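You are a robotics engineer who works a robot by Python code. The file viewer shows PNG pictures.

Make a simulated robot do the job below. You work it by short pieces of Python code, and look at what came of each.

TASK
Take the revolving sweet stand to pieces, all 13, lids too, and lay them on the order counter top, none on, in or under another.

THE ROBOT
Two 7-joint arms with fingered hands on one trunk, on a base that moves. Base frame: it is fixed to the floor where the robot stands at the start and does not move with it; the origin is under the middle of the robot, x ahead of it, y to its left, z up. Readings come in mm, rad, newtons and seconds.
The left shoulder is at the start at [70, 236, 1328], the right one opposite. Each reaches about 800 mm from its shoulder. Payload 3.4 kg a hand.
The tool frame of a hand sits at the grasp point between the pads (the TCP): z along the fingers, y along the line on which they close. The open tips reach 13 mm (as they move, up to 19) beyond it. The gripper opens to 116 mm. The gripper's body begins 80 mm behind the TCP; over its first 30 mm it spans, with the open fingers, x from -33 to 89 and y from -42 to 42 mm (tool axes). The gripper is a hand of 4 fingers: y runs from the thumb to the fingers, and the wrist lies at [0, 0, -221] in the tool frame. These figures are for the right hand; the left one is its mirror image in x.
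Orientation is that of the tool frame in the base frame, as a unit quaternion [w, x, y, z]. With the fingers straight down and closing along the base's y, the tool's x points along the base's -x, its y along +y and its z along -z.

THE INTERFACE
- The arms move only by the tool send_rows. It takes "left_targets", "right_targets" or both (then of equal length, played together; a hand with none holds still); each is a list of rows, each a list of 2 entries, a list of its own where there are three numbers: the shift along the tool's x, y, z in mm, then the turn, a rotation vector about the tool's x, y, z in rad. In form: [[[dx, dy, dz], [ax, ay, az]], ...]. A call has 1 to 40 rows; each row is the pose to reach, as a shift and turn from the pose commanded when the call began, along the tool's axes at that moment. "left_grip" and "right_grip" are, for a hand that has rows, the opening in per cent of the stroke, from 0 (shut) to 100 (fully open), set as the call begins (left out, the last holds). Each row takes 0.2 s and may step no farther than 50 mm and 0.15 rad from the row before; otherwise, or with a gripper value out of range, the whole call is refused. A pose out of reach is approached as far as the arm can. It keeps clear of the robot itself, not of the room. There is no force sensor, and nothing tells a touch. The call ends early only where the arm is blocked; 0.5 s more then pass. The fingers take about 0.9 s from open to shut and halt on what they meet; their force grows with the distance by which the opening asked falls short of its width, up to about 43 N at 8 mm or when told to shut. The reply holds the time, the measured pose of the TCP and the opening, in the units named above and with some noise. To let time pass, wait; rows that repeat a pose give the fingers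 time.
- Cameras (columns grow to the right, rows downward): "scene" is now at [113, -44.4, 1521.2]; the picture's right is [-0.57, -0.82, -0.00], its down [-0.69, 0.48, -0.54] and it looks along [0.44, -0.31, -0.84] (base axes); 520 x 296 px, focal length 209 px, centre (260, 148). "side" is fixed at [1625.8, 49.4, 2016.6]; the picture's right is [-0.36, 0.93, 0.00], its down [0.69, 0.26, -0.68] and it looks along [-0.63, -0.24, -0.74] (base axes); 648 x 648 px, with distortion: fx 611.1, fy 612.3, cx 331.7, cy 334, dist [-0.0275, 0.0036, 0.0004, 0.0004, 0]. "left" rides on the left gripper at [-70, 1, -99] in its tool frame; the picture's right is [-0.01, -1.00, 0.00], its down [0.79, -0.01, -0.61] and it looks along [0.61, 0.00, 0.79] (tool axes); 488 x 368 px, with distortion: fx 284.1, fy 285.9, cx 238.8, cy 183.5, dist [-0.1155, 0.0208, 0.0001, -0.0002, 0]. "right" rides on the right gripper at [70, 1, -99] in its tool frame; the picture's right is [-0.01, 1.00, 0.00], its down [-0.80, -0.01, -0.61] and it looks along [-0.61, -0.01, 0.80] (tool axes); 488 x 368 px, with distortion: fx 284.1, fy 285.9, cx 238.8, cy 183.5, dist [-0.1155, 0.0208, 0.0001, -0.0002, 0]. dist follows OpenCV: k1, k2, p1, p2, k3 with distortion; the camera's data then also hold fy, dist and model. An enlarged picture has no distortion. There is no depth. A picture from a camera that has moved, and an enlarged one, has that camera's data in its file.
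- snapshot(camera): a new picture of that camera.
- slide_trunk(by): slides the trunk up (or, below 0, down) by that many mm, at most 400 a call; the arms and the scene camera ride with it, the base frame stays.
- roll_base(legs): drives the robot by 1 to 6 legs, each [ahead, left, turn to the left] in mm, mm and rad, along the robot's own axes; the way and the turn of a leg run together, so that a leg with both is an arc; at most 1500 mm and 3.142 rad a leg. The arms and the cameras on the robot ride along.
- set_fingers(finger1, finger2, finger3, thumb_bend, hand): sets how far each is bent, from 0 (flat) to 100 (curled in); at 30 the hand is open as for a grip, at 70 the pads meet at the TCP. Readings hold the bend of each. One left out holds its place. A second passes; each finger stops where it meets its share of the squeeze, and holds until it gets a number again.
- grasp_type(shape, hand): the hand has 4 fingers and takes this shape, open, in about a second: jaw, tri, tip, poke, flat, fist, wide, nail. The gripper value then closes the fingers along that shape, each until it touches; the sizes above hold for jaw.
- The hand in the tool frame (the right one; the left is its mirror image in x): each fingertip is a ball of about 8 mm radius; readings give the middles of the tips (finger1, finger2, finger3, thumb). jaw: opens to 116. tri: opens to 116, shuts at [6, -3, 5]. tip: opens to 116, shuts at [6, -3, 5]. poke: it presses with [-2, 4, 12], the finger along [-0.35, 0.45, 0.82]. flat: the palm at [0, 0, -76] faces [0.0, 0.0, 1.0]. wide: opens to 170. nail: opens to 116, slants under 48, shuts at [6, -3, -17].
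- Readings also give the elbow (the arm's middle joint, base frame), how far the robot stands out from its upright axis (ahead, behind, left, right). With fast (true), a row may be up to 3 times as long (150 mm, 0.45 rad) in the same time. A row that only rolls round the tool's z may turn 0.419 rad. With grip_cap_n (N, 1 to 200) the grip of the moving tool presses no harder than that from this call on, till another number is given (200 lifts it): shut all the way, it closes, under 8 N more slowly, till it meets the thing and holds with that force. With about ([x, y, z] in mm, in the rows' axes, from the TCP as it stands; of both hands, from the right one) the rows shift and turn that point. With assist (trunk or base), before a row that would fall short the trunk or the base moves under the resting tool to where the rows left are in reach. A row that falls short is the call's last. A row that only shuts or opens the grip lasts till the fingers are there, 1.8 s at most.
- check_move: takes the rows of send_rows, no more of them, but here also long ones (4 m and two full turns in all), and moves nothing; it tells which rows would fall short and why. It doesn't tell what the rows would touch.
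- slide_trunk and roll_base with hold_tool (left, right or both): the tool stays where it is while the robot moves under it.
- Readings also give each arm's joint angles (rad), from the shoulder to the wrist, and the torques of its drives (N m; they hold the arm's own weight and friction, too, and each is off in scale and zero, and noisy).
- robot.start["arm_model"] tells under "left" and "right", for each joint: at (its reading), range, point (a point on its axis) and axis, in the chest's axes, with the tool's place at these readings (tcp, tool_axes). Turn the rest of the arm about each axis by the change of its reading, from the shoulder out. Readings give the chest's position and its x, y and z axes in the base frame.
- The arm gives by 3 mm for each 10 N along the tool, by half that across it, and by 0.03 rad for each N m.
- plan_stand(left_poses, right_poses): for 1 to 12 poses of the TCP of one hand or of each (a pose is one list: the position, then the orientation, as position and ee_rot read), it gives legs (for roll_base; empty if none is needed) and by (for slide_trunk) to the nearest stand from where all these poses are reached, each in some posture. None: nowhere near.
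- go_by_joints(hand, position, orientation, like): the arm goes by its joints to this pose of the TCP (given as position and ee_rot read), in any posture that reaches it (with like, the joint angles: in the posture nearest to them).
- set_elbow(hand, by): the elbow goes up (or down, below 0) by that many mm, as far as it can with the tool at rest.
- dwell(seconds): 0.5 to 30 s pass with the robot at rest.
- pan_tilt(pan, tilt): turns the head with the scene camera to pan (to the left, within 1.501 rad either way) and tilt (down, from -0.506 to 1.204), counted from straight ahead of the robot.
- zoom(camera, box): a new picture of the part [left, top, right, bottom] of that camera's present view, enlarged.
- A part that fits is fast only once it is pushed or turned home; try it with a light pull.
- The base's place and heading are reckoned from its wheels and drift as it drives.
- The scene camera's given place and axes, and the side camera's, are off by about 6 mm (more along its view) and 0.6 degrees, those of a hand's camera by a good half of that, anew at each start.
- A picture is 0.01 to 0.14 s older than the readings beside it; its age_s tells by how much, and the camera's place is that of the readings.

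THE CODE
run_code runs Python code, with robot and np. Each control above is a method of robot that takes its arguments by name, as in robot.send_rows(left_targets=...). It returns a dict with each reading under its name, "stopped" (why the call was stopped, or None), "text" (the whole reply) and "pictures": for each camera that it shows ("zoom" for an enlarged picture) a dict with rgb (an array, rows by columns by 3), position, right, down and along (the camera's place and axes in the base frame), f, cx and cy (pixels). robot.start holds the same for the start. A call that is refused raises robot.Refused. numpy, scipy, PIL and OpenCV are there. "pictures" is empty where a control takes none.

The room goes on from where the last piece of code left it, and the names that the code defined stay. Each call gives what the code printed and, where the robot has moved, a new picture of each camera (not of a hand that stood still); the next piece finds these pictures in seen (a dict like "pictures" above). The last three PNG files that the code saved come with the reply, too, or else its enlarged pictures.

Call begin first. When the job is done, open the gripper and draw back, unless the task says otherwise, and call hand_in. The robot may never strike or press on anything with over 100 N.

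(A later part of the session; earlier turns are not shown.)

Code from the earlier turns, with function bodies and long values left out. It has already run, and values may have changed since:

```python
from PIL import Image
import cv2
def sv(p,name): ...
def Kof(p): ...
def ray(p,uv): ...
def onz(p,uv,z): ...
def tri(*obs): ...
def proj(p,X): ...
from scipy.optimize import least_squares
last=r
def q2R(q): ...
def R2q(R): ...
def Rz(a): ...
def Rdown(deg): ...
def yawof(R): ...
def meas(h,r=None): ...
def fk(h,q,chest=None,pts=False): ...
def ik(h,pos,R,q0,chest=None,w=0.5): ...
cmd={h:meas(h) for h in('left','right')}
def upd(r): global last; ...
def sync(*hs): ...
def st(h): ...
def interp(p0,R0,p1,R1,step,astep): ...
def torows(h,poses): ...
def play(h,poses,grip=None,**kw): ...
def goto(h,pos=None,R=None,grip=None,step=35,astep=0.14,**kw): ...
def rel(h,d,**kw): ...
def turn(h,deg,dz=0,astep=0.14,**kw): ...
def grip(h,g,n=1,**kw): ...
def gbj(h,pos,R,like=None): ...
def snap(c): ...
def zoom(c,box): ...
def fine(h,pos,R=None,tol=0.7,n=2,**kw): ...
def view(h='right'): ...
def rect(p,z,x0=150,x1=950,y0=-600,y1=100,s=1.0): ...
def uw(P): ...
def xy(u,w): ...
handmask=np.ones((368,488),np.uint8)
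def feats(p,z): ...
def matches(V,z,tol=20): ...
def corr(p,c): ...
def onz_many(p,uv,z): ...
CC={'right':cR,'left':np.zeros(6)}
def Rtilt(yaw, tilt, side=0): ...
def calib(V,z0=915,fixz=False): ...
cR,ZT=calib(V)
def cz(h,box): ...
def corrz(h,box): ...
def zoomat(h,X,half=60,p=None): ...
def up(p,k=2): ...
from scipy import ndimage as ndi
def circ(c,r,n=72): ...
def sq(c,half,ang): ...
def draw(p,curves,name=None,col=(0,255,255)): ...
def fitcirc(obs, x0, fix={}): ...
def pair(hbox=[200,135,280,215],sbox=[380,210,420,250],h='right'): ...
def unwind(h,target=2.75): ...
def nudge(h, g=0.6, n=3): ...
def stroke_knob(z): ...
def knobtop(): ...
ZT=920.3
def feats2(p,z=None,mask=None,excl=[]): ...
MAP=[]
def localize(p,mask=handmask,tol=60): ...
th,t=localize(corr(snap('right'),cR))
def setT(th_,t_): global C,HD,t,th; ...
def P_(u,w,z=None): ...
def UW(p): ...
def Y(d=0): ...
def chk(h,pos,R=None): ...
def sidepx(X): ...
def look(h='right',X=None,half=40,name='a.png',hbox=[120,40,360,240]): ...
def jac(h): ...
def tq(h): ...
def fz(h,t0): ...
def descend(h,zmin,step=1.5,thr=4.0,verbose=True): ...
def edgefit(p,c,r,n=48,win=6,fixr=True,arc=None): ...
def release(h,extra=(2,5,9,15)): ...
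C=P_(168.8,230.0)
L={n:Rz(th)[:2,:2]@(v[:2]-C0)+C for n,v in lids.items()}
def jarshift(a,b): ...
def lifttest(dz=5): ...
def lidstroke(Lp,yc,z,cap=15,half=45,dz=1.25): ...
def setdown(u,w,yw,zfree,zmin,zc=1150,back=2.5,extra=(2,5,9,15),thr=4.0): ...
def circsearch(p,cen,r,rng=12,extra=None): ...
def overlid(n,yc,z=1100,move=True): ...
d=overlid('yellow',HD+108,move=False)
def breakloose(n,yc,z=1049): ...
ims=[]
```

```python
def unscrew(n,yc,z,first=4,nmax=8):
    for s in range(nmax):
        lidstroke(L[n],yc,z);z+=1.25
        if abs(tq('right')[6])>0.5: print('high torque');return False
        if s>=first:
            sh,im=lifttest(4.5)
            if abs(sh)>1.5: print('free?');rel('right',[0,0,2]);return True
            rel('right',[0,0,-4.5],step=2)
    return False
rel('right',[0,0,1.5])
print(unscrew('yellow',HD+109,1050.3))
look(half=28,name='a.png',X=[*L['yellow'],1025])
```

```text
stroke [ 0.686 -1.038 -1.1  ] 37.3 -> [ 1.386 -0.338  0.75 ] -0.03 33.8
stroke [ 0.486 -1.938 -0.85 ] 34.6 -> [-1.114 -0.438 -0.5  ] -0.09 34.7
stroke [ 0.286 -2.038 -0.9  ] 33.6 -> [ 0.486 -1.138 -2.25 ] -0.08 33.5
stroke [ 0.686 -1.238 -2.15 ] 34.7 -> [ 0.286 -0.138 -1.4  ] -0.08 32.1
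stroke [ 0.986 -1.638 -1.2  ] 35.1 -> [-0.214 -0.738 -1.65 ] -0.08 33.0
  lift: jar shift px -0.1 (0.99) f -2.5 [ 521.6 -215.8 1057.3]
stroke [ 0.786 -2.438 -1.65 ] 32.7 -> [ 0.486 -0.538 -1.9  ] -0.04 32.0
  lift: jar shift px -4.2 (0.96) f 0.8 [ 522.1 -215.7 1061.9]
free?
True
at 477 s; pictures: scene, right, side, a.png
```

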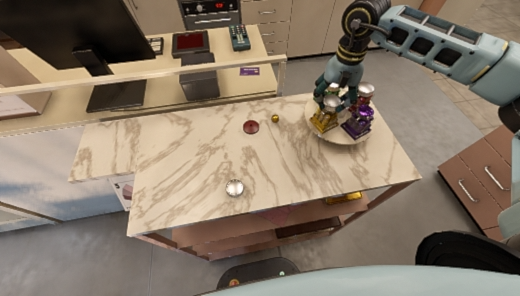

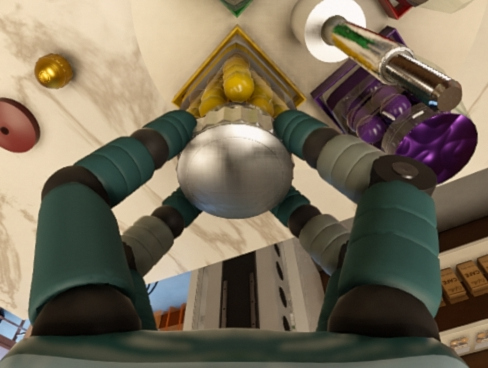

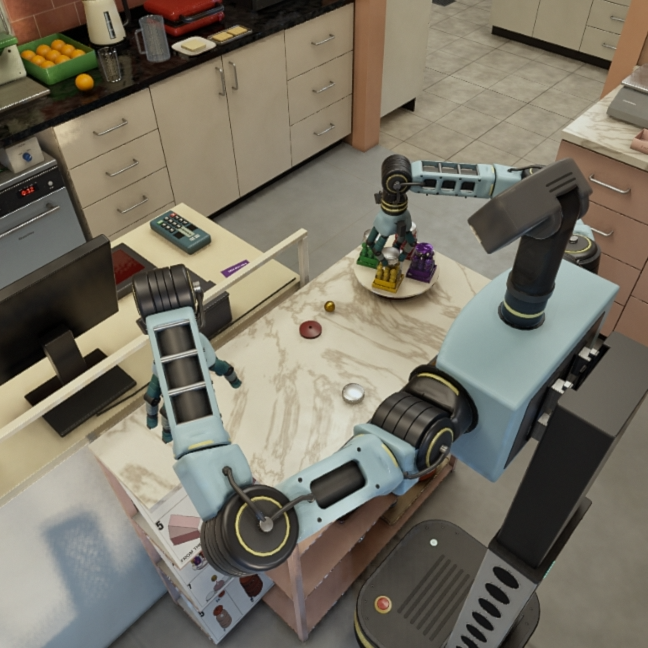

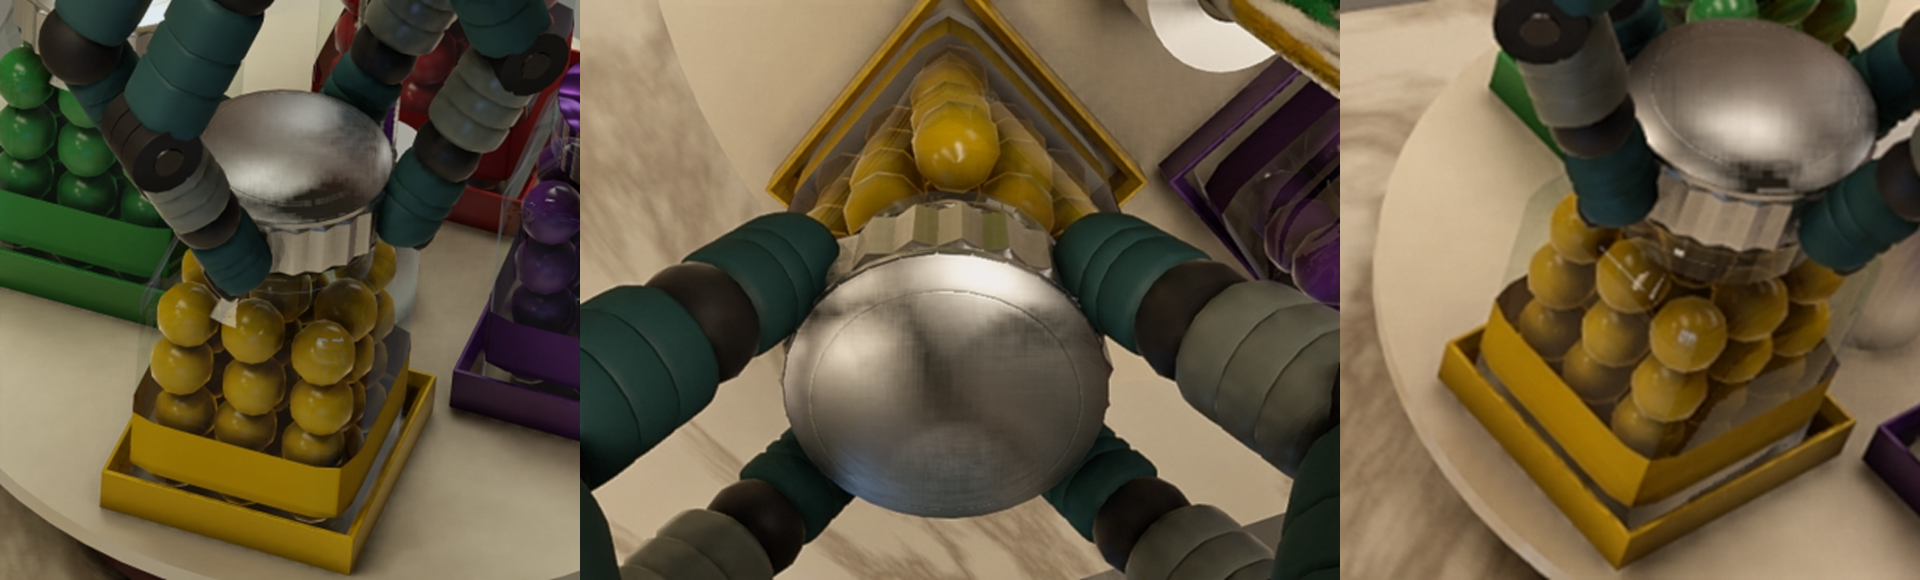

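```python
rel('right',[0,0,14],step=3)
u,v=sidepx([*L['yellow'],1025]);sv(zoom('side',[u-25,v-25,u+25,v+25]),'c.png')
if setdown(450,62,70,940,927):
    d=overlid('red',HD+109)
```

```text
off by [ 2.485 -2.65  -1.9  ] 0.004514806832249475
contact True 931.0 934.3
right t 499.7 pos [ 778.3 -154.8 1149.3] yaw -40.0 z-axis [ 0.003  0.003 -1.   ] open 49.6 q [ 1.614  0.56  -1.358  2.089 -1.419  1.754  1.899] stopped None
right t 506.2 pos [ 387.1 -217.  1098.3] yaw -1.0 z-axis [ 0.     0.002 -1.   ] open 59.3 q [ 1.47   0.998 -1.328  1.257 -1.67   1.7   -0.084] stopped None
lid off axis [1.  1.5]
at 506 s; pictures: scene, right, side, c.png, b.png
```

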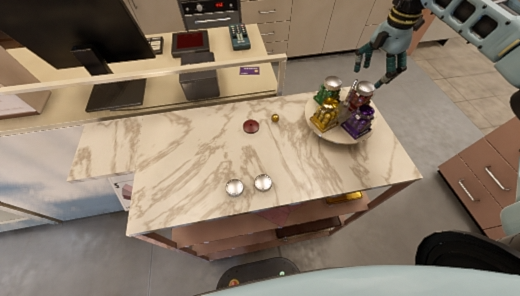

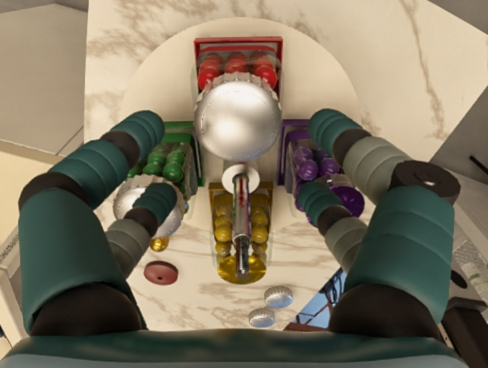

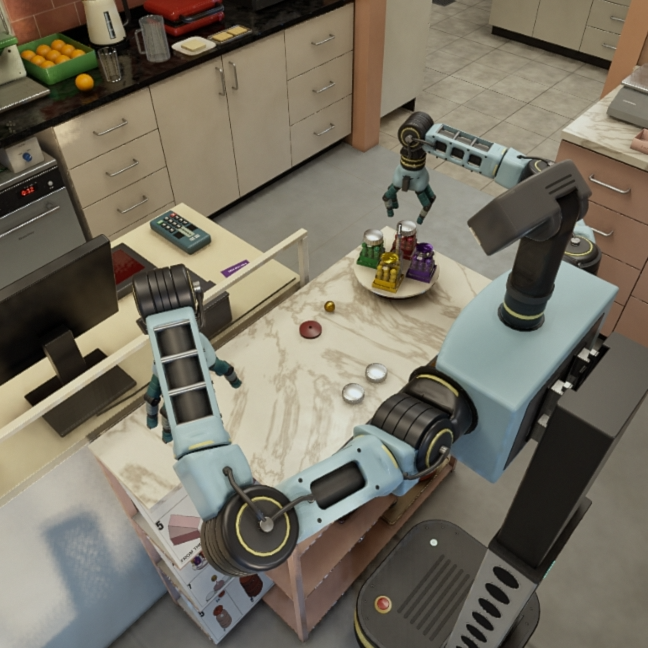

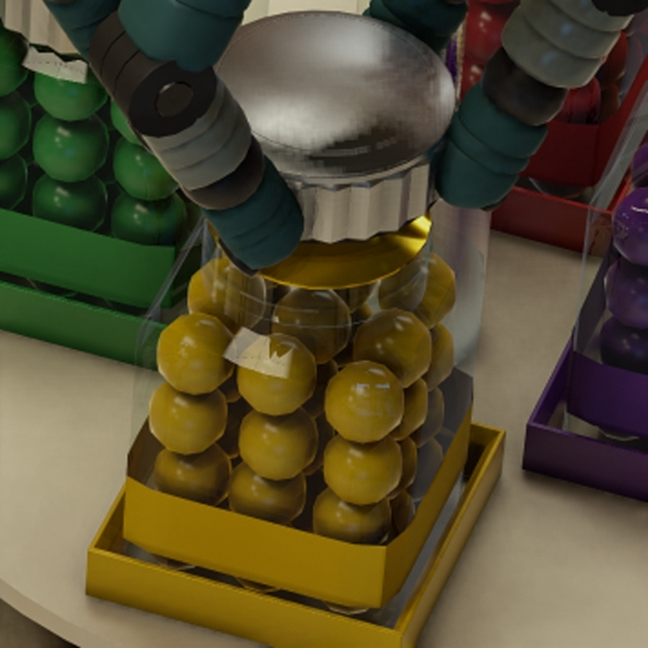

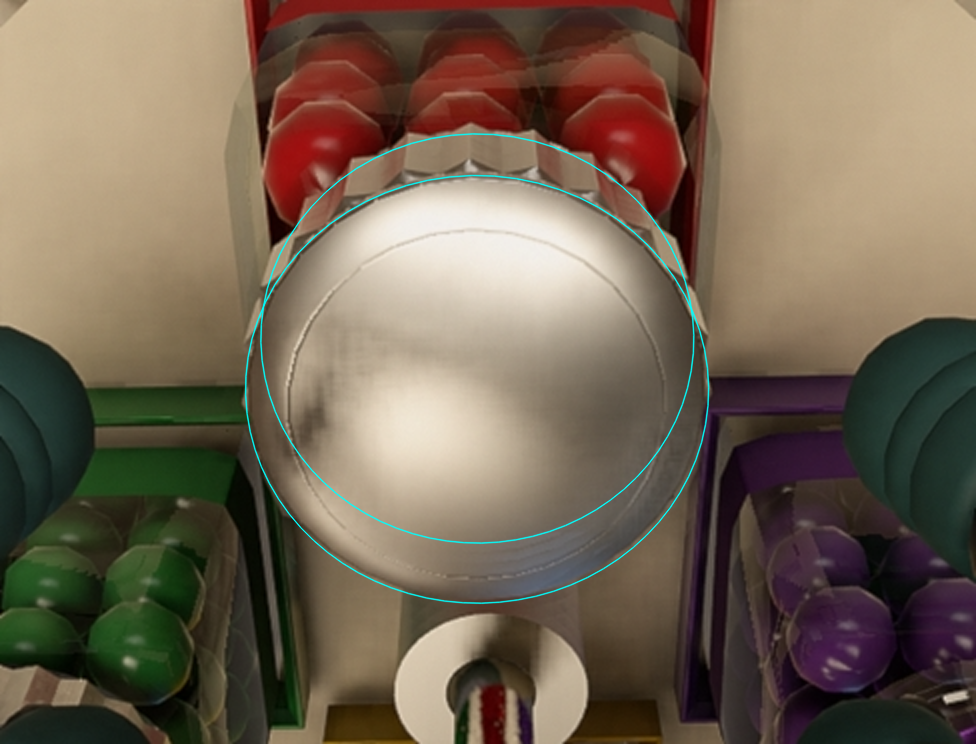

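```python
L['red']=L['red']+0.7*d
def breakloose(n,yc,z=1049,cap=30):
    goto('right',[*L[n],1075],Rdown(yc-42));goto('right',[*L[n],z],step=12)
    grip('right',0,grip_cap_n=cap);print(last['right_opening'],last['right_fingertips'])
    rel('right',[0,0,-1.5]);pk=0
    for k in range(13):
        turn('right',6,astep=0.055,dz=0.04);T7=-tq('right')[6];pk=max(pk,T7)
        print('%.1f %.1f'%(yawof(cmd['right'][1]),yawof(meas('right')[1])),meas('right')[0]-cmd['right'][0],T7,last['right_opening'])
        if T7>1.45: return False
        if pk>0.35 and T7<0.2: rel('right',[0,0,1.5]);return True
    return False
print(breakloose('red',HD+109))
look(half=28,name='a.png',X=[*L['red'],1020])
```

```text
32.8 [[19.0, 22.4, 5.2], [-18.4, 20.1, 3.9], [-18.8, -24.0, 5.2], [19.6, -24.1, 3.7]]
-36.9 -37.0 [ 0.677 -2.098 -0.04 ] 0.19 32.6
-30.9 -31.3 [ 0.477 -1.498  0.62 ] 0.26 31.7
-24.9 -25.5 [ 0.777 -3.198  0.18 ] 0.53 32.1
off by [ 1.277 -3.898  1.24 ] 0.024405545247319003
-18.9 -20.0 [ 1.277 -3.898  1.24 ] 0.72 32.0
off by [ 2.377 -6.298  1.3  ] 0.037110547447819414
-12.9 -14.7 [ 2.377 -6.298  1.3  ] 1.0 32.4
off by [ 0.777 -5.898  1.66 ] 0.043711690892411184
-6.9 -8.6 [ 0.777 -5.898  1.66 ] 0.94 32.4
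off by [ 0.677 -7.198  2.12 ] 0.04692988983531964
-0.9 -3.0 [ 0.677 -7.198  2.12 ] 1.27 32.7
off by [ 0.077 -6.698  4.28 ] 0.04596294854077029
5.1 3.2 [ 0.077 -6.698  4.28 ] 0.87 31.9
off by [ 0.177 -7.598  3.24 ] 0.05250536119233402
11.1 9.1 [ 0.177 -7.598  3.24 ] 1.2 31.4
off by [-1.723 -7.898  4.4  ] 0.05531416456865333
17.1 15.0 [-1.723 -7.898  4.4  ] 1.28 31.0
off by [-1.023 -8.598  5.06 ] 0.06358870076746563
23.1 20.6 [-1.023 -8.598  5.06 ] 1.35 30.0
off by [ -0.223 -10.098   5.42 ] 0.06717194140755561
29.1 26.6 [ -0.223 -10.098   5.42 ] 1.54 29.5
False
at 523 s; pictures: scene, right, side, a.png
```

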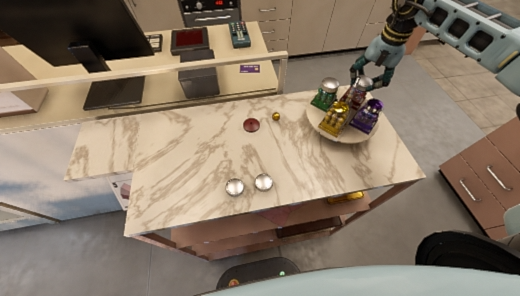

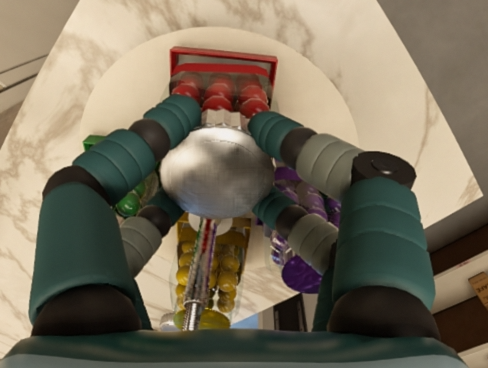

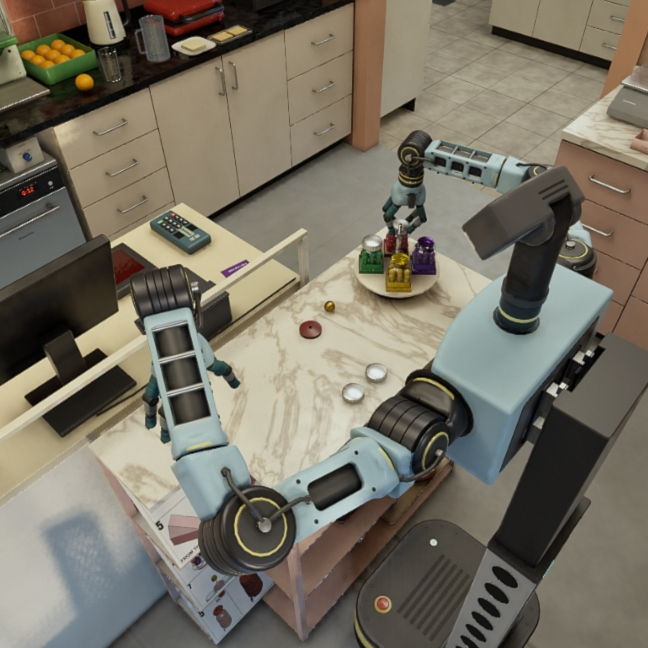

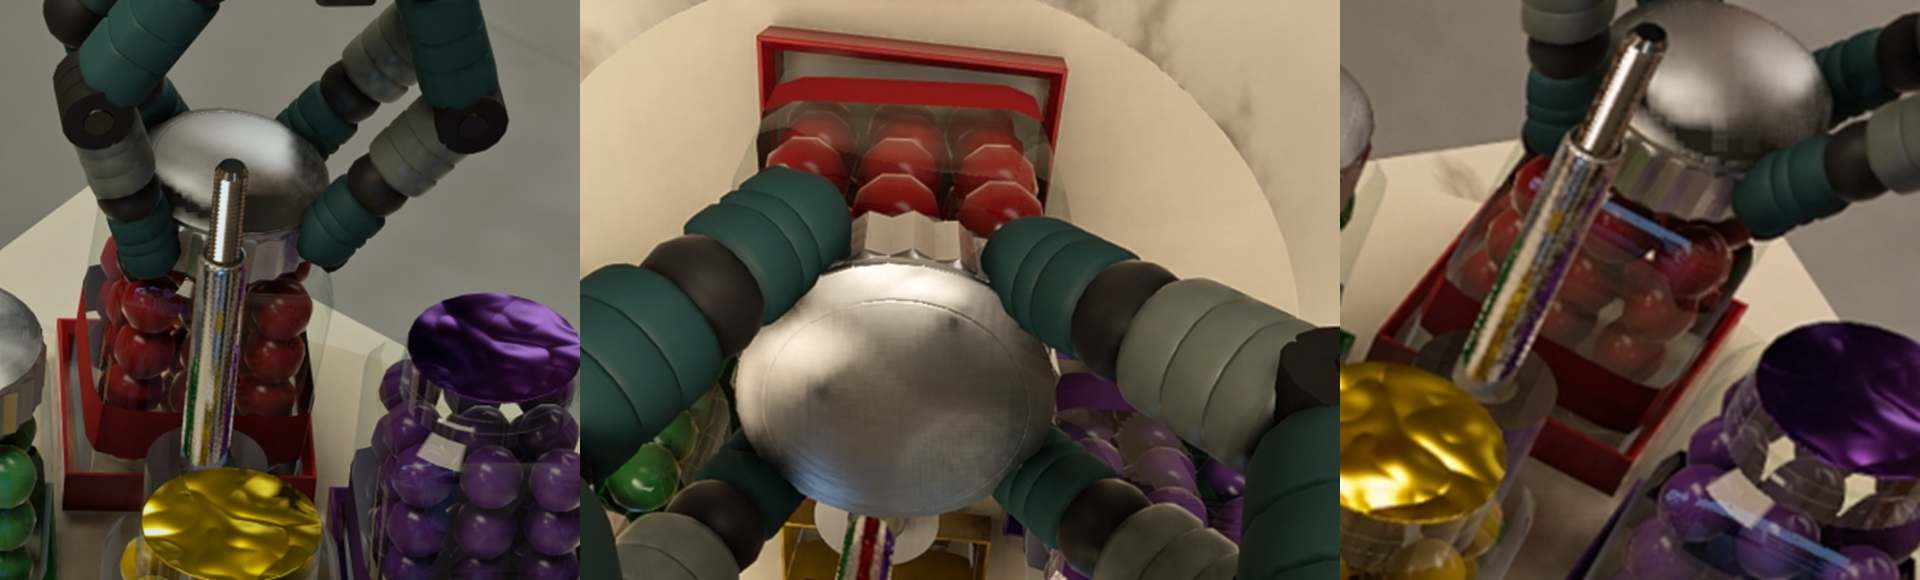

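```python
for k in range(14):
    turn('right',-3,astep=0.055);T7=-tq('right')[6]
    print('%.1f %.1f'%(yawof(cmd['right'][1]),yawof(meas('right')[1])),meas('right')[0]-cmd['right'][0],T7,last['right_opening'])
    if T7<0.08: break
print(last['right_fingertips'])
look(half=34,name='a.png',X=[*L['red'],1010])
```

```text
off by [-0.423 -7.098  5.62 ] 0.053430139924242795
26.1 24.4 [-0.423 -7.098  5.62 ] 1.03 29.5
off by [-0.023 -7.698  4.42 ] 0.044487248659683516
23.1 21.9 [-0.023 -7.698  4.42 ] 0.79 29.5
off by [-1.023 -6.398  4.42 ] 0.03732556002823352
20.1 19.2 [-1.023 -6.398  4.42 ] 0.58 29.5
off by [-1.723 -3.698  3.32 ] 0.030056945556006975
17.1 16.4 [-1.723 -3.698  3.32 ] 0.46 29.5
off by [-1.523 -3.898  3.82 ] 0.021783241554969916
14.1 13.6 [-1.523 -3.898  3.82 ] 0.35 29.5
off by [-1.823 -2.598  3.42 ] 0.01973676370804284
11.1 11.0 [-1.823 -2.598  3.42 ] 0.21 29.5
off by [-1.323 -2.198  3.12 ] 0.010819937493314193
8.1 8.0 [-1.323 -2.198  3.12 ] 0.13 29.5
5.1 5.5 [-0.323 -1.198  2.62 ] 0.02 29.4
[[18.9, 12.0, 2.9], [-18.9, 13.6, 2.4], [-18.6, -28.4, 4.9], [24.3, -22.1, 3.2]]
at 529 s; pictures: scene, right, side, a.png
```

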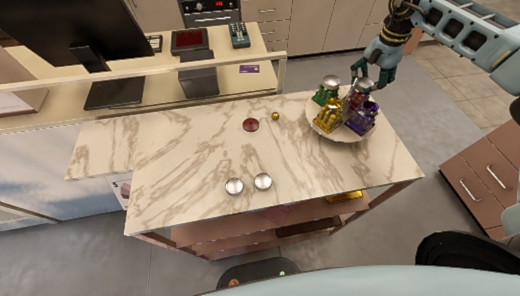

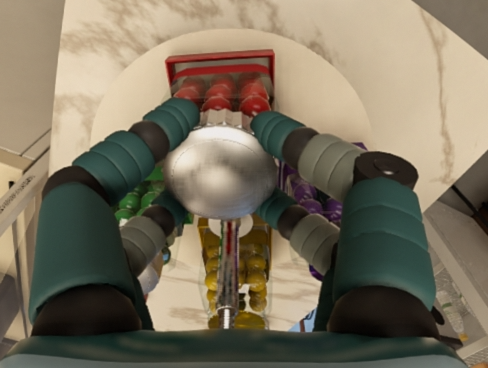

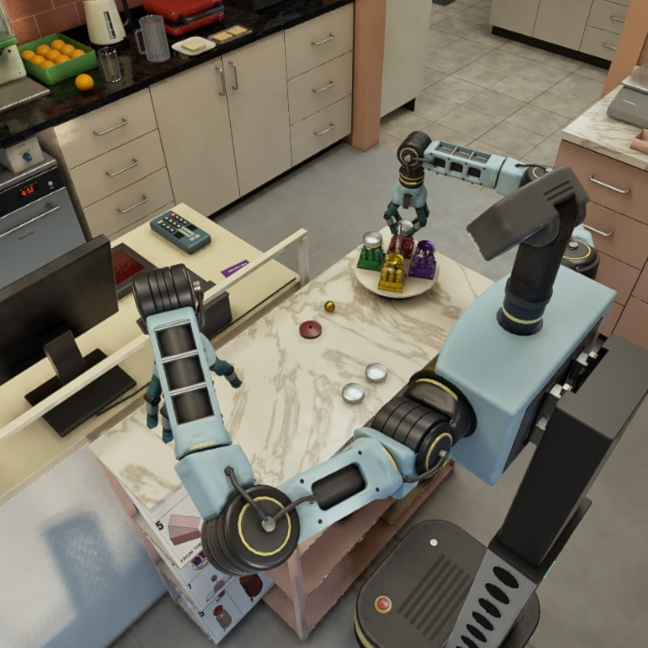

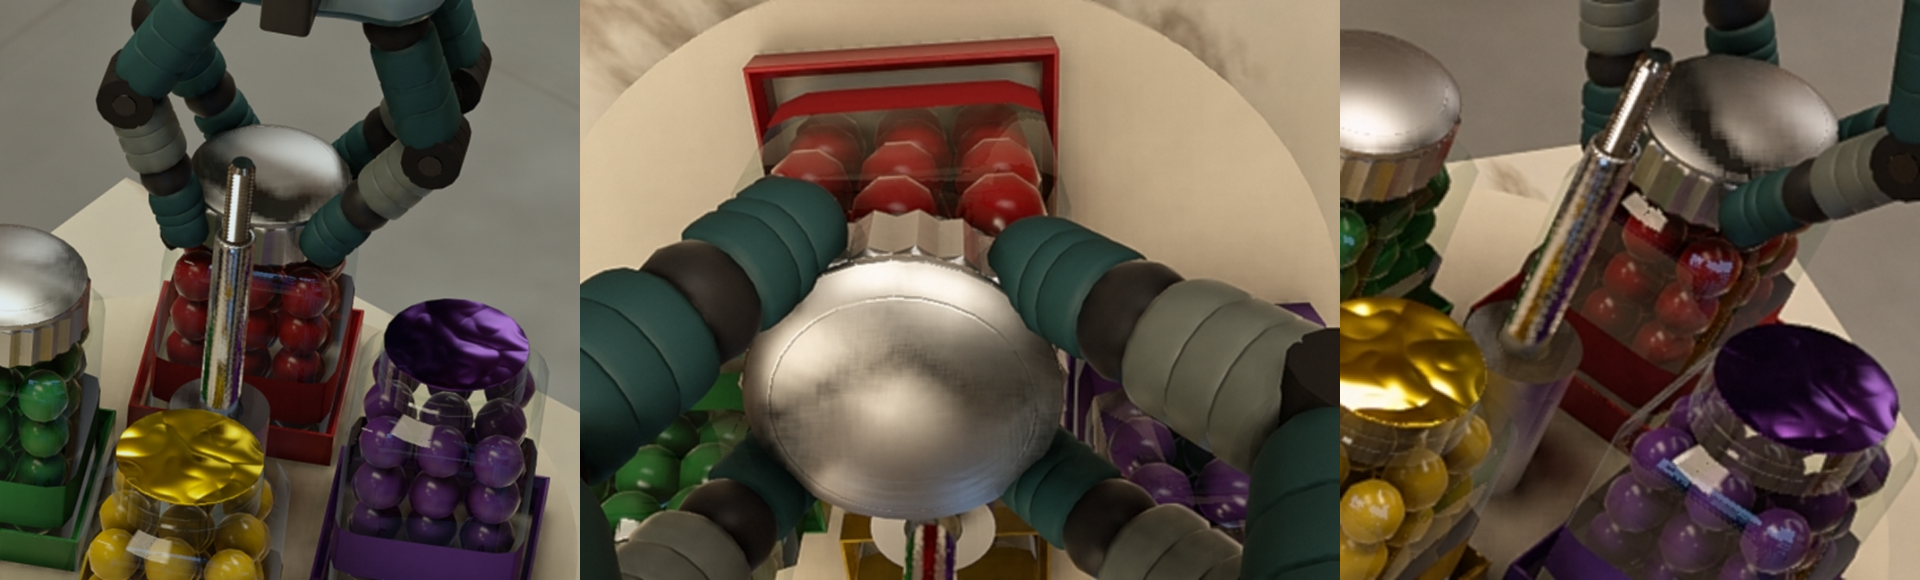

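```python
for g in (30,35,42,50,58): grip('right',g,n=2)
goto('right',[*L['red'],1090],step=10);goto('right',[*L['red'],1170]);goto('right',P_(150,200,1170),Y(90),grip=90);nudge('right')
p=corr(snap('right'),cR);th2,t2=localize(p)
p=up(corrz('right',[70,0,410,230]));cur=[circ([*C,1101],3.5),circ([*C,1076],6),circ([*C,965],113),circ([*C,1015],15)]
draw(p,cur,'b.png');print(th,t,th2,t2,C)
```

```text
loc n 1345 scale 0.9987 rot 1.24 stand at [ 454.467 -214.575] shift [15.668 14.549] mean uw [357.918 143.022]
0.022921386542611916 [10.879  1.347] 0.021714701808827275 [10.796  4.968] [ 454.061 -217.018]
at 541 s; pictures: scene, right, side, b.png
```

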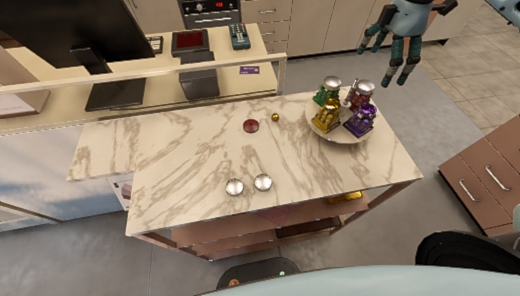

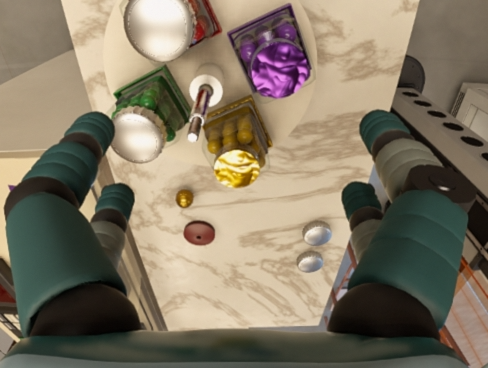

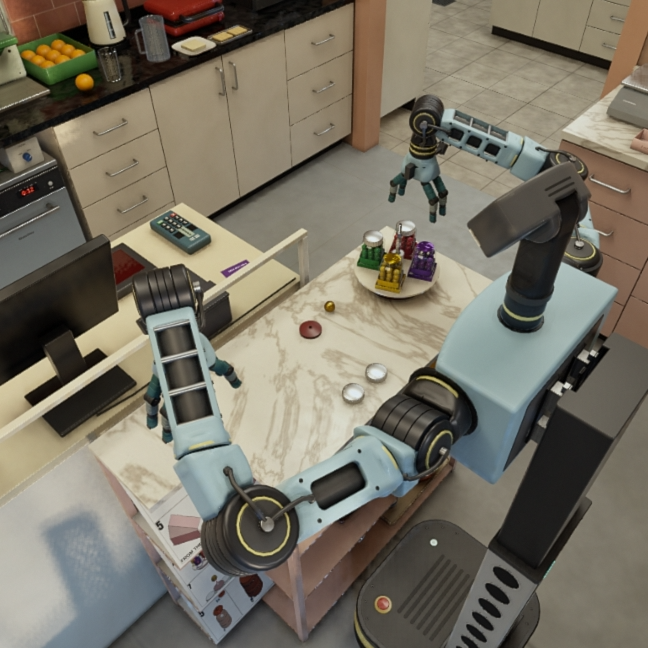

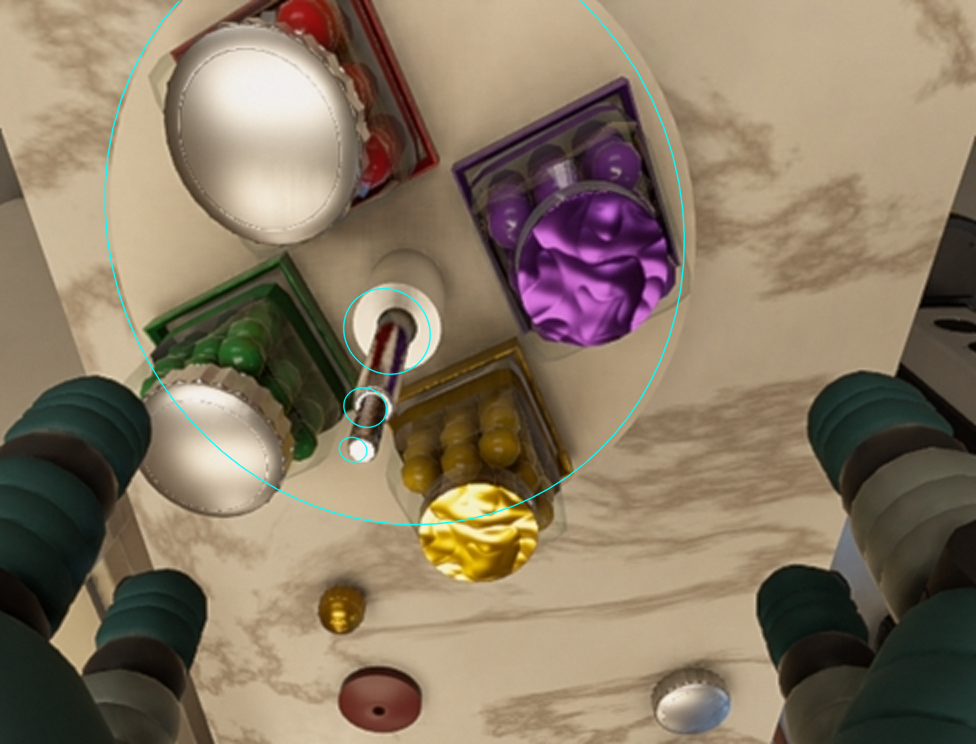

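```python
goto('right',P_(370,170,1190),Y(90))
r=upd(robot.roll_base(legs=[[0,-200,0]]));print(r['stopped'],r['robot x, y, heading']);sync()
upd(robot.pan_tilt(pan=-0.1,tilt=1.0))
ths=[];Cs=[]
for k in range(3):
    upd(robot.dwell(seconds=0.5));a,b=localize(corr(snap('right'),cR));ths.append(a);Cs.append(b)
setT(np.mean(ths),np.mean(Cs,0))
b=np.array(last['robot x, y, heading']);print('true base',UW(b[:2]),np.degrees(b[2])-HD,'HD',HD,'C',C)
st('right');st('left');print(last['chest position'])
rho=HD+116;Jy=C+67*np.array([np.cos(np.radians(rho)),np.sin(np.radians(rho))])
for z in (1000,1120):
    q,e=ik('left',np.r_[Jy,z],Rtilt(rho,25),[1.6,0.7,-1.5,1.4,-1.4,1.5,1.0]);print(q,e,UW(fk('left',q,None,True)[2][3]),fk('left',q,None,True)[2][3][2])
```

```text
None [768.2, 224.5, -1.918]
loc n 1938 scale 0.9988 rot 1.32 stand at [ 453.361 -216.678] shift [14.561 12.446] mean uw [402.549 133.535]
loc n 1691 scale 0.9970 rot 1.24 stand at [ 452.904 -216.437] shift [14.104 12.688] mean uw [375.485 125.081]
loc n 1828 scale 0.9982 rot 1.29 stand at [ 453.167 -216.549] shift [14.367 12.576] mean uw [396.936 129.57 ]
true base [ 315.461 -291.745] 0.05027842484354039 HD -109.94358353093543 C [ 453.144 -216.555]
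right t 548.8 pos [ 474.1 -161.  1189.9] yaw -19.8 z-axis [ 0.  0. -1.] open 103.4 q [ 1.721  0.691 -1.396  1.747 -1.407  1.815  1.087] stopped None
left t 548.8 pos [1012.8 -246.2 1271.5] yaw -109.6 z-axis [ 0.003 -0.    -1.   ] open 115.9 q [ 2.915  1.382 -2.377  1.902 -1.196  1.997 -1.063] stopped None
[764.5, 220.6, 1294.8]
[ 1.332  0.255 -1.576  1.518 -1.872  1.066  1.744] 0.002737110666733561 [593.985  43.28 ] 1229.72403304895
[ 1.572  0.266 -1.495  1.567 -1.651  1.221  1.762] 0.002114263150204116 [597.361  50.493] 1296.796321402084
at 549 s; pictures: scene, right, left, side
```

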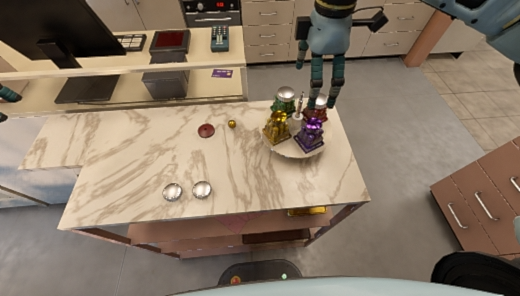

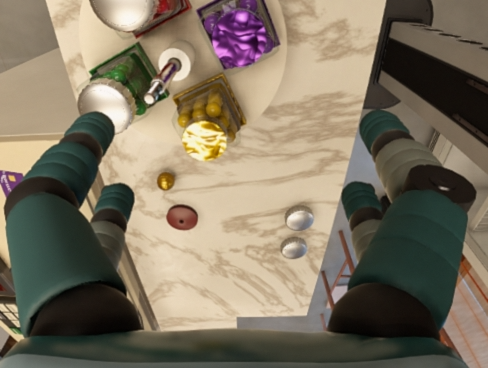

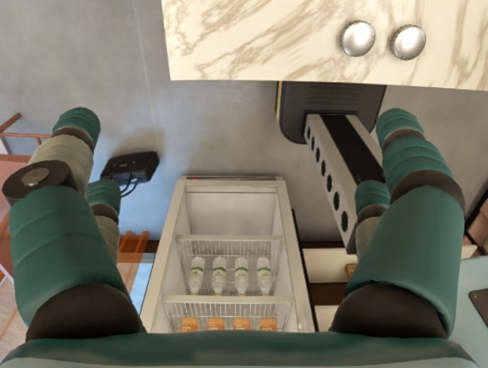

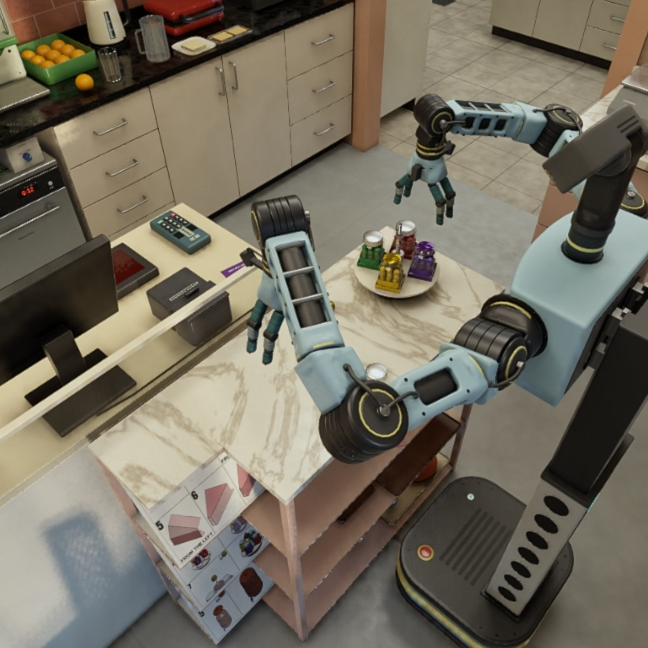

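```python
goto('right',P_(60,230,1190),Y(112),grip=52)
lv=[]
for u,w,z,R in [(680,150,1230,Y(20)),(620,180,1170,Y(60)),(560,200,1150,Y(116)),(520,180,1150,Y(180)),(480,200,1130,Rtilt(HD+116,-20)),(450,200,1130,Rtilt(HD+116,25))]:
    if not goto('left',P_(u,w,z),R): break
    upd(robot.dwell(seconds=0.5));lv.append(snap('left'));st('left')
def mapmatch(p,mask=handmask,tol=30):
    P,de=feats2(p,mask=mask);a=[];b=[];R2=Rz(th)[:2,:2]
    for Pm,dm in MAP:
        if len(Pm)<2: continue
        Pm=Pm@R2.T+t
        for m,n in cv2.BFMatcher().knnMatch(de,dm,k=2):
            if m.distance<0.75*n.distance and np.linalg.norm(P[m.queryIdx]-Pm[m.trainIdx])<tol: a.append(P[m.queryIdx]);b.append(Pm[m.trainIdx])
    a=np.array(a);return proj(p,np.c_[a,np.full(len(a),ZT)]),np.array(b)
MM=[mapmatch(p) for p in lv];print([len(m[0]) for m in MM])
def f(x,prior=True):
    c=np.r_[x[:3],x[3:]/1000];es=[]
    for p,(uv,b) in zip(lv,MM):
        e=(onz_many(corr(p,c),uv,ZT)[:,:2]-b).ravel()
        es.append(e/np.sqrt(np.sqrt(1+e*e))*np.sqrt(8/len(e)) if prior else e)
    e=np.concatenate(es);return np.r_[e,x[:3]/3,x[3:]/6] if prior else e
s=least_squares(f,np.zeros(6));print(s.x,np.median(abs(f(np.zeros(6),0))),np.median(abs(f(s.x,0))))
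CC['left']=np.r_[s.x[:3],s.x[3:]/1000]
```

```text
off by [ 2.463 -3.439  0.   ] 0.004579903416316749
left t 552.6 pos [ 961.4 -318.2 1229.3] yaw -90.0 z-axis [-0.004  0.001 -1.   ] open 115.9 q [ 2.501  1.161 -2.225  1.71  -1.21   1.74  -0.759] stopped None
left t 554.8 pos [ 892.7 -324.  1168.4] yaw -49.8 z-axis [-0.003 -0.001 -1.   ] open 115.9 q [ 2.271  1.031 -2.155  1.74  -1.234  1.548  0.077] stopped None
off by [ 2.7  -3.27 -1.5 ] 0.004737081530681845
left t 558.0 pos [ 833.  -324.5 1148.5] yaw 6.3 z-axis [ 0.  0. -1.] open 115.9 q [ 2.197  0.845 -2.149  1.686 -1.18   1.449  1.15 ] stopped None
left t 560.7 pos [ 800.4 -290.  1150.7] yaw 70.3 z-axis [ 0.005  0.003 -1.   ] open 115.9 q [ 2.239  0.78  -2.168  1.785 -1.138  1.398  2.395] stopped None
left t 563.7 pos [ 757.7 -296.  1130.3] yaw 6.4 z-axis [ 0.339  0.044 -0.94 ] open 115.9 q [ 2.014  0.391 -2.059  1.429 -1.187  1.686  1.344] stopped None
left t 566.0 pos [ 727.7 -285.3 1129.9] yaw 6.3 z-axis [-0.422 -0.047 -0.906] open 115.9 q [ 1.986  0.949 -1.943  1.911 -1.253  1.042  1.325] stopped None
[406, 884, 970, 983, 1102, 1403]
[-1.783  0.183 -1.688 -6.478 -0.453  3.605] 2.246895736936949 1.0630904200668283
at 566 s; pictures: scene, right, left, side
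```

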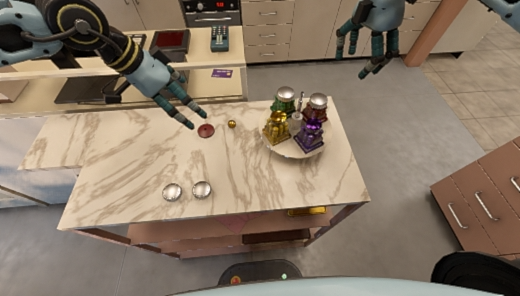

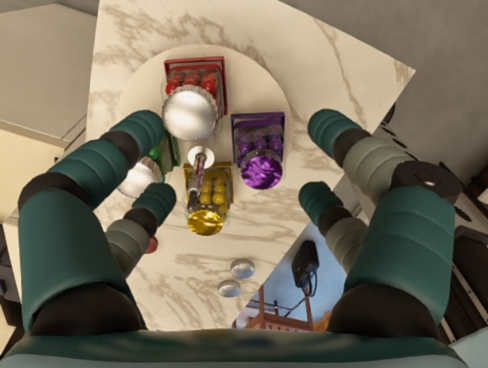

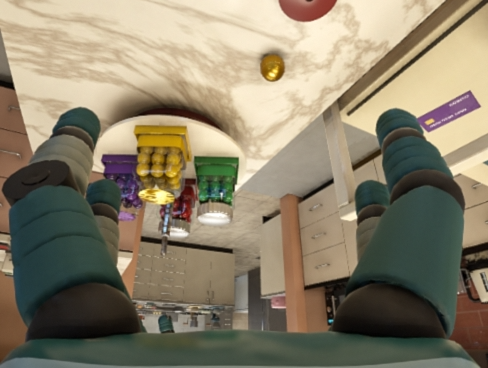

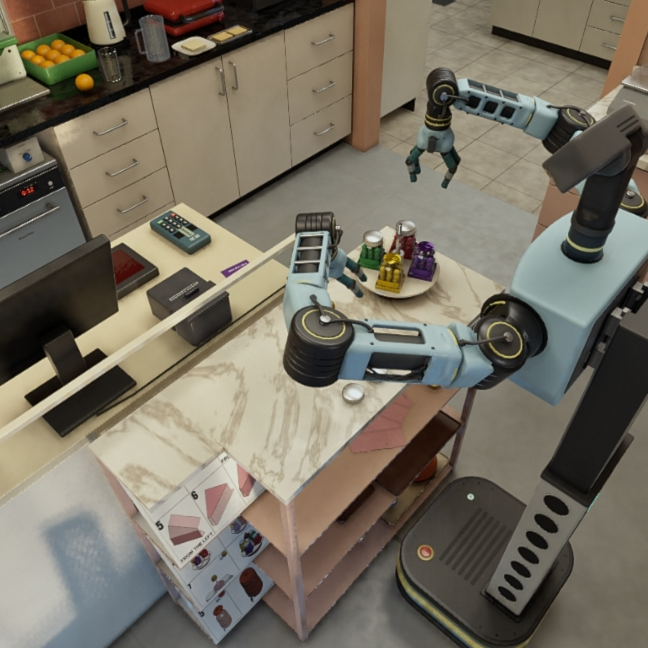

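```python
def dirv(a): return np.array([np.cos(np.radians(a)),np.sin(np.radians(a))])
def traymodel(Cc,rho,z=975):
    return [sq([*(Cc+67.5*dirv(rho+90*k)),z],32.3,rho) for k in range(4)]
def densify(c,n=12): return np.concatenate([np.linspace(c[i],c[(i+1)%len(c)],n,endpoint=False) for i in range(len(c))])
def fittray(p,Cc,rho,ra=8,rc=4):
    hsv=cv2.cvtColor(p['rgb'],cv2.COLOR_RGB2HSV).astype(float);im=p['rgb'].astype(float)
    gr=np.sqrt(np.sqrt(sum(ndi.gaussian_gradient_magnitude(im[...,k],1.5)**2 for k in range(3))));best=(-1,)
    for a in np.arange(rho-ra,rho+ra+.1,.5):
        base=np.concatenate([densify(c) for c in traymodel(Cc,a)]+[circ([*Cc,965],113,60)])
        for dx in np.arange(-rc,rc+.1,1):
            for dy in np.arange(-rc,rc+.1,1):
                uv=proj(p,base+[dx,dy,0]);s=ndi.map_coordinates(gr,[uv[:,1],uv[:,0]],order=1).mean()
                if s>best[0]: best=(s,Cc+[dx,dy],a)
    return best[1],best[2]
p=up(corrz('right',[80,30,330,250]));Cf,rho=fittray(p,C,HD+116);print(Cf,C,rho-HD)
draw(p,traymodel(Cf,rho)+[circ([*Cf,965],113),circ([*Cf,1101],3.5)],'a.png')
p=up(corrz('left',[80,95,260,260]));draw(p,traymodel(Cf,rho)+[circ([*Cf,965],113),circ([*Cf,1101],3.5),circ([*Cf,ZT],85)],'b.png')
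```

```text
[ 454.144 -213.555] [ 453.144 -216.555] 114.5
at 566 s; pictures: a.png, b.png
```

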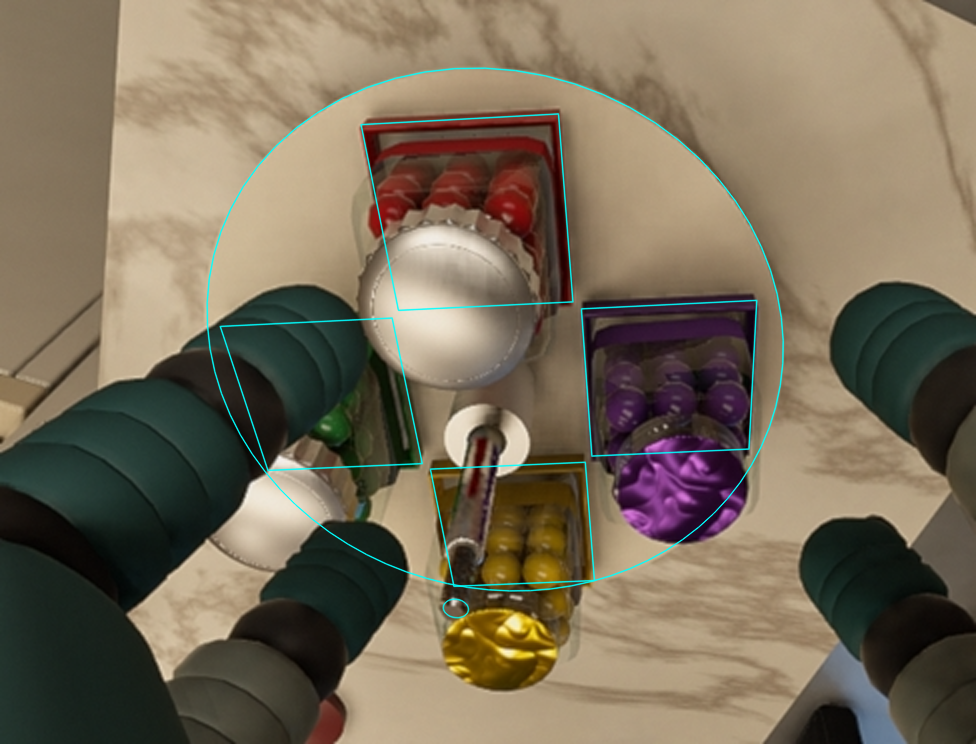

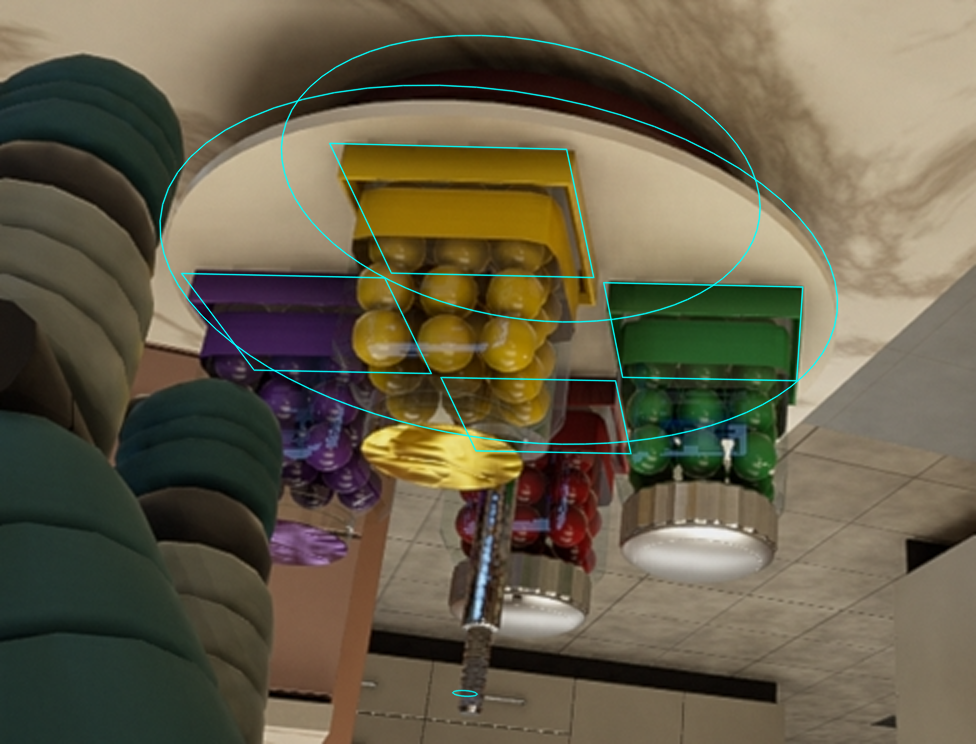

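```python
pr=up(corrz('right',[80,30,330,250]));pl=up(corrz('left',[80,95,260,260]))
for n,a,b in [('stud',(455,607),(471,708)),('purple rim',(749,449),(186,297)),('yellow foil',(500,648),(443,457)),('purple foil',(682,490),(303,543))]:
    print(n,tri((pr,a),(pl,b)))
# heights from the left view, with the corner's xy taken from the model
def zat(p,uv,xy_):
    o,v=ray(p,uv);s=((xy_-o[:2])@v[:2])/(v[:2]@v[:2]);X=o+s*v;return X[2],np.linalg.norm(X[:2]-xy_)
cs=traymodel(Cf,rho)[0]
for c in cs: print(proj(pl,c),[np.round(zat(pl,uv,c[:2]),1) for uv in [(344,144),(338,178),(568,150),(578,183)]])
e=Cf+113*dirv(rho);print([zat(pl,uv,e) for uv in [(450,100),(450,110)]], onz(pl,(470,68),ZT), np.linalg.norm(onz(pl,(470,68),ZT)[:2]-Cf))
```

```text
stud (array([ 450.401, -214.214, 1104.474]), array([1.226, 1.226]))
purple rim (array([ 474.373, -112.917,  981.505]), array([0.252, 0.252]))
yellow foil (array([ 517.907, -208.846, 1052.488]), array([0.81, 0.81]))
purple foil (array([ 443.951, -151.128, 1052.914]), array([4.205, 4.205]))
[[329.204 142.866]] [array([974.1,   3.7]), array([985.6,   4.1]), array([965.2,  63.8]), array([976.9,  67.6])]
[[390.894 272.635]] [array([930.6,  21.8]), array([944.4,  21.4]), array([915.8,  50.8]), array([929.8,  55.5])]
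[[593.244 277.092]] [array([949.3,  81.2]), array([962.1,  80.7]), array([925.9,  12.5]), array([938.8,   8. ])]
[[566.126 148.822]] [array([992.8,  55.6]), array([1003.3,   55.3]), array([975.3,   0.5]), array([986. ,   4.2])]
[(np.float64(969.4534249569258), np.float64(2.613265135438868)), (np.float64(972.7620517551874), np.float64(3.047345518189596))] [ 523.642 -201.075  920.3  ] 70.60998537628211
at 566 s; pictures: 692_zoom.png, 693_zoom.png
```

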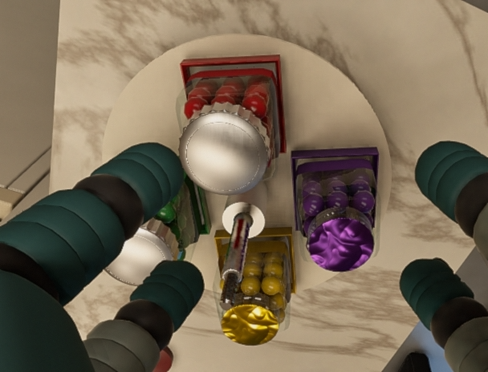

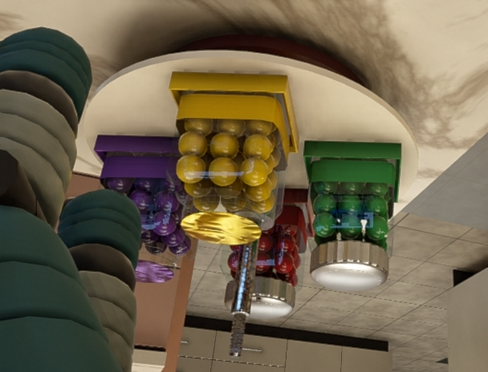

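```python
Cf=np.array([452.8,-214.3]);Jy=Cf+69*dirv(rho)
goto('left',[*(Jy+60*dirv(rho)),1130],Rtilt(rho,25),grip=72);goto('left',[*Jy,1110]);nudge('left');goto('left',[*Jy,1060],step=15);st('left')
p=up(corrz('left',[110,30,370,250]));pm,Rm=meas('left')
draw(p,[sq([*(Cf+67.5*dirv(rho)),981],32.3,rho),circ([*(Cf+67.5*dirv(rho)),1050],22),circ([*Cf,1103],3.5)],'b.png')
look('left',X=[*Jy,1040],half=40)
```

```text
off by [ 1.918 -4.081  0.6  ] 0.003159720196810457
left t 572.9 pos [ 523.5 -212.9 1060.6] yaw 4.7 z-axis [-0.423 -0.033 -0.906] open 83.5 q [ 1.824  0.243 -1.96   1.599 -1.395  0.81   1.731] stopped None
at 573 s; pictures: scene, left, side, b.png, a.png
```

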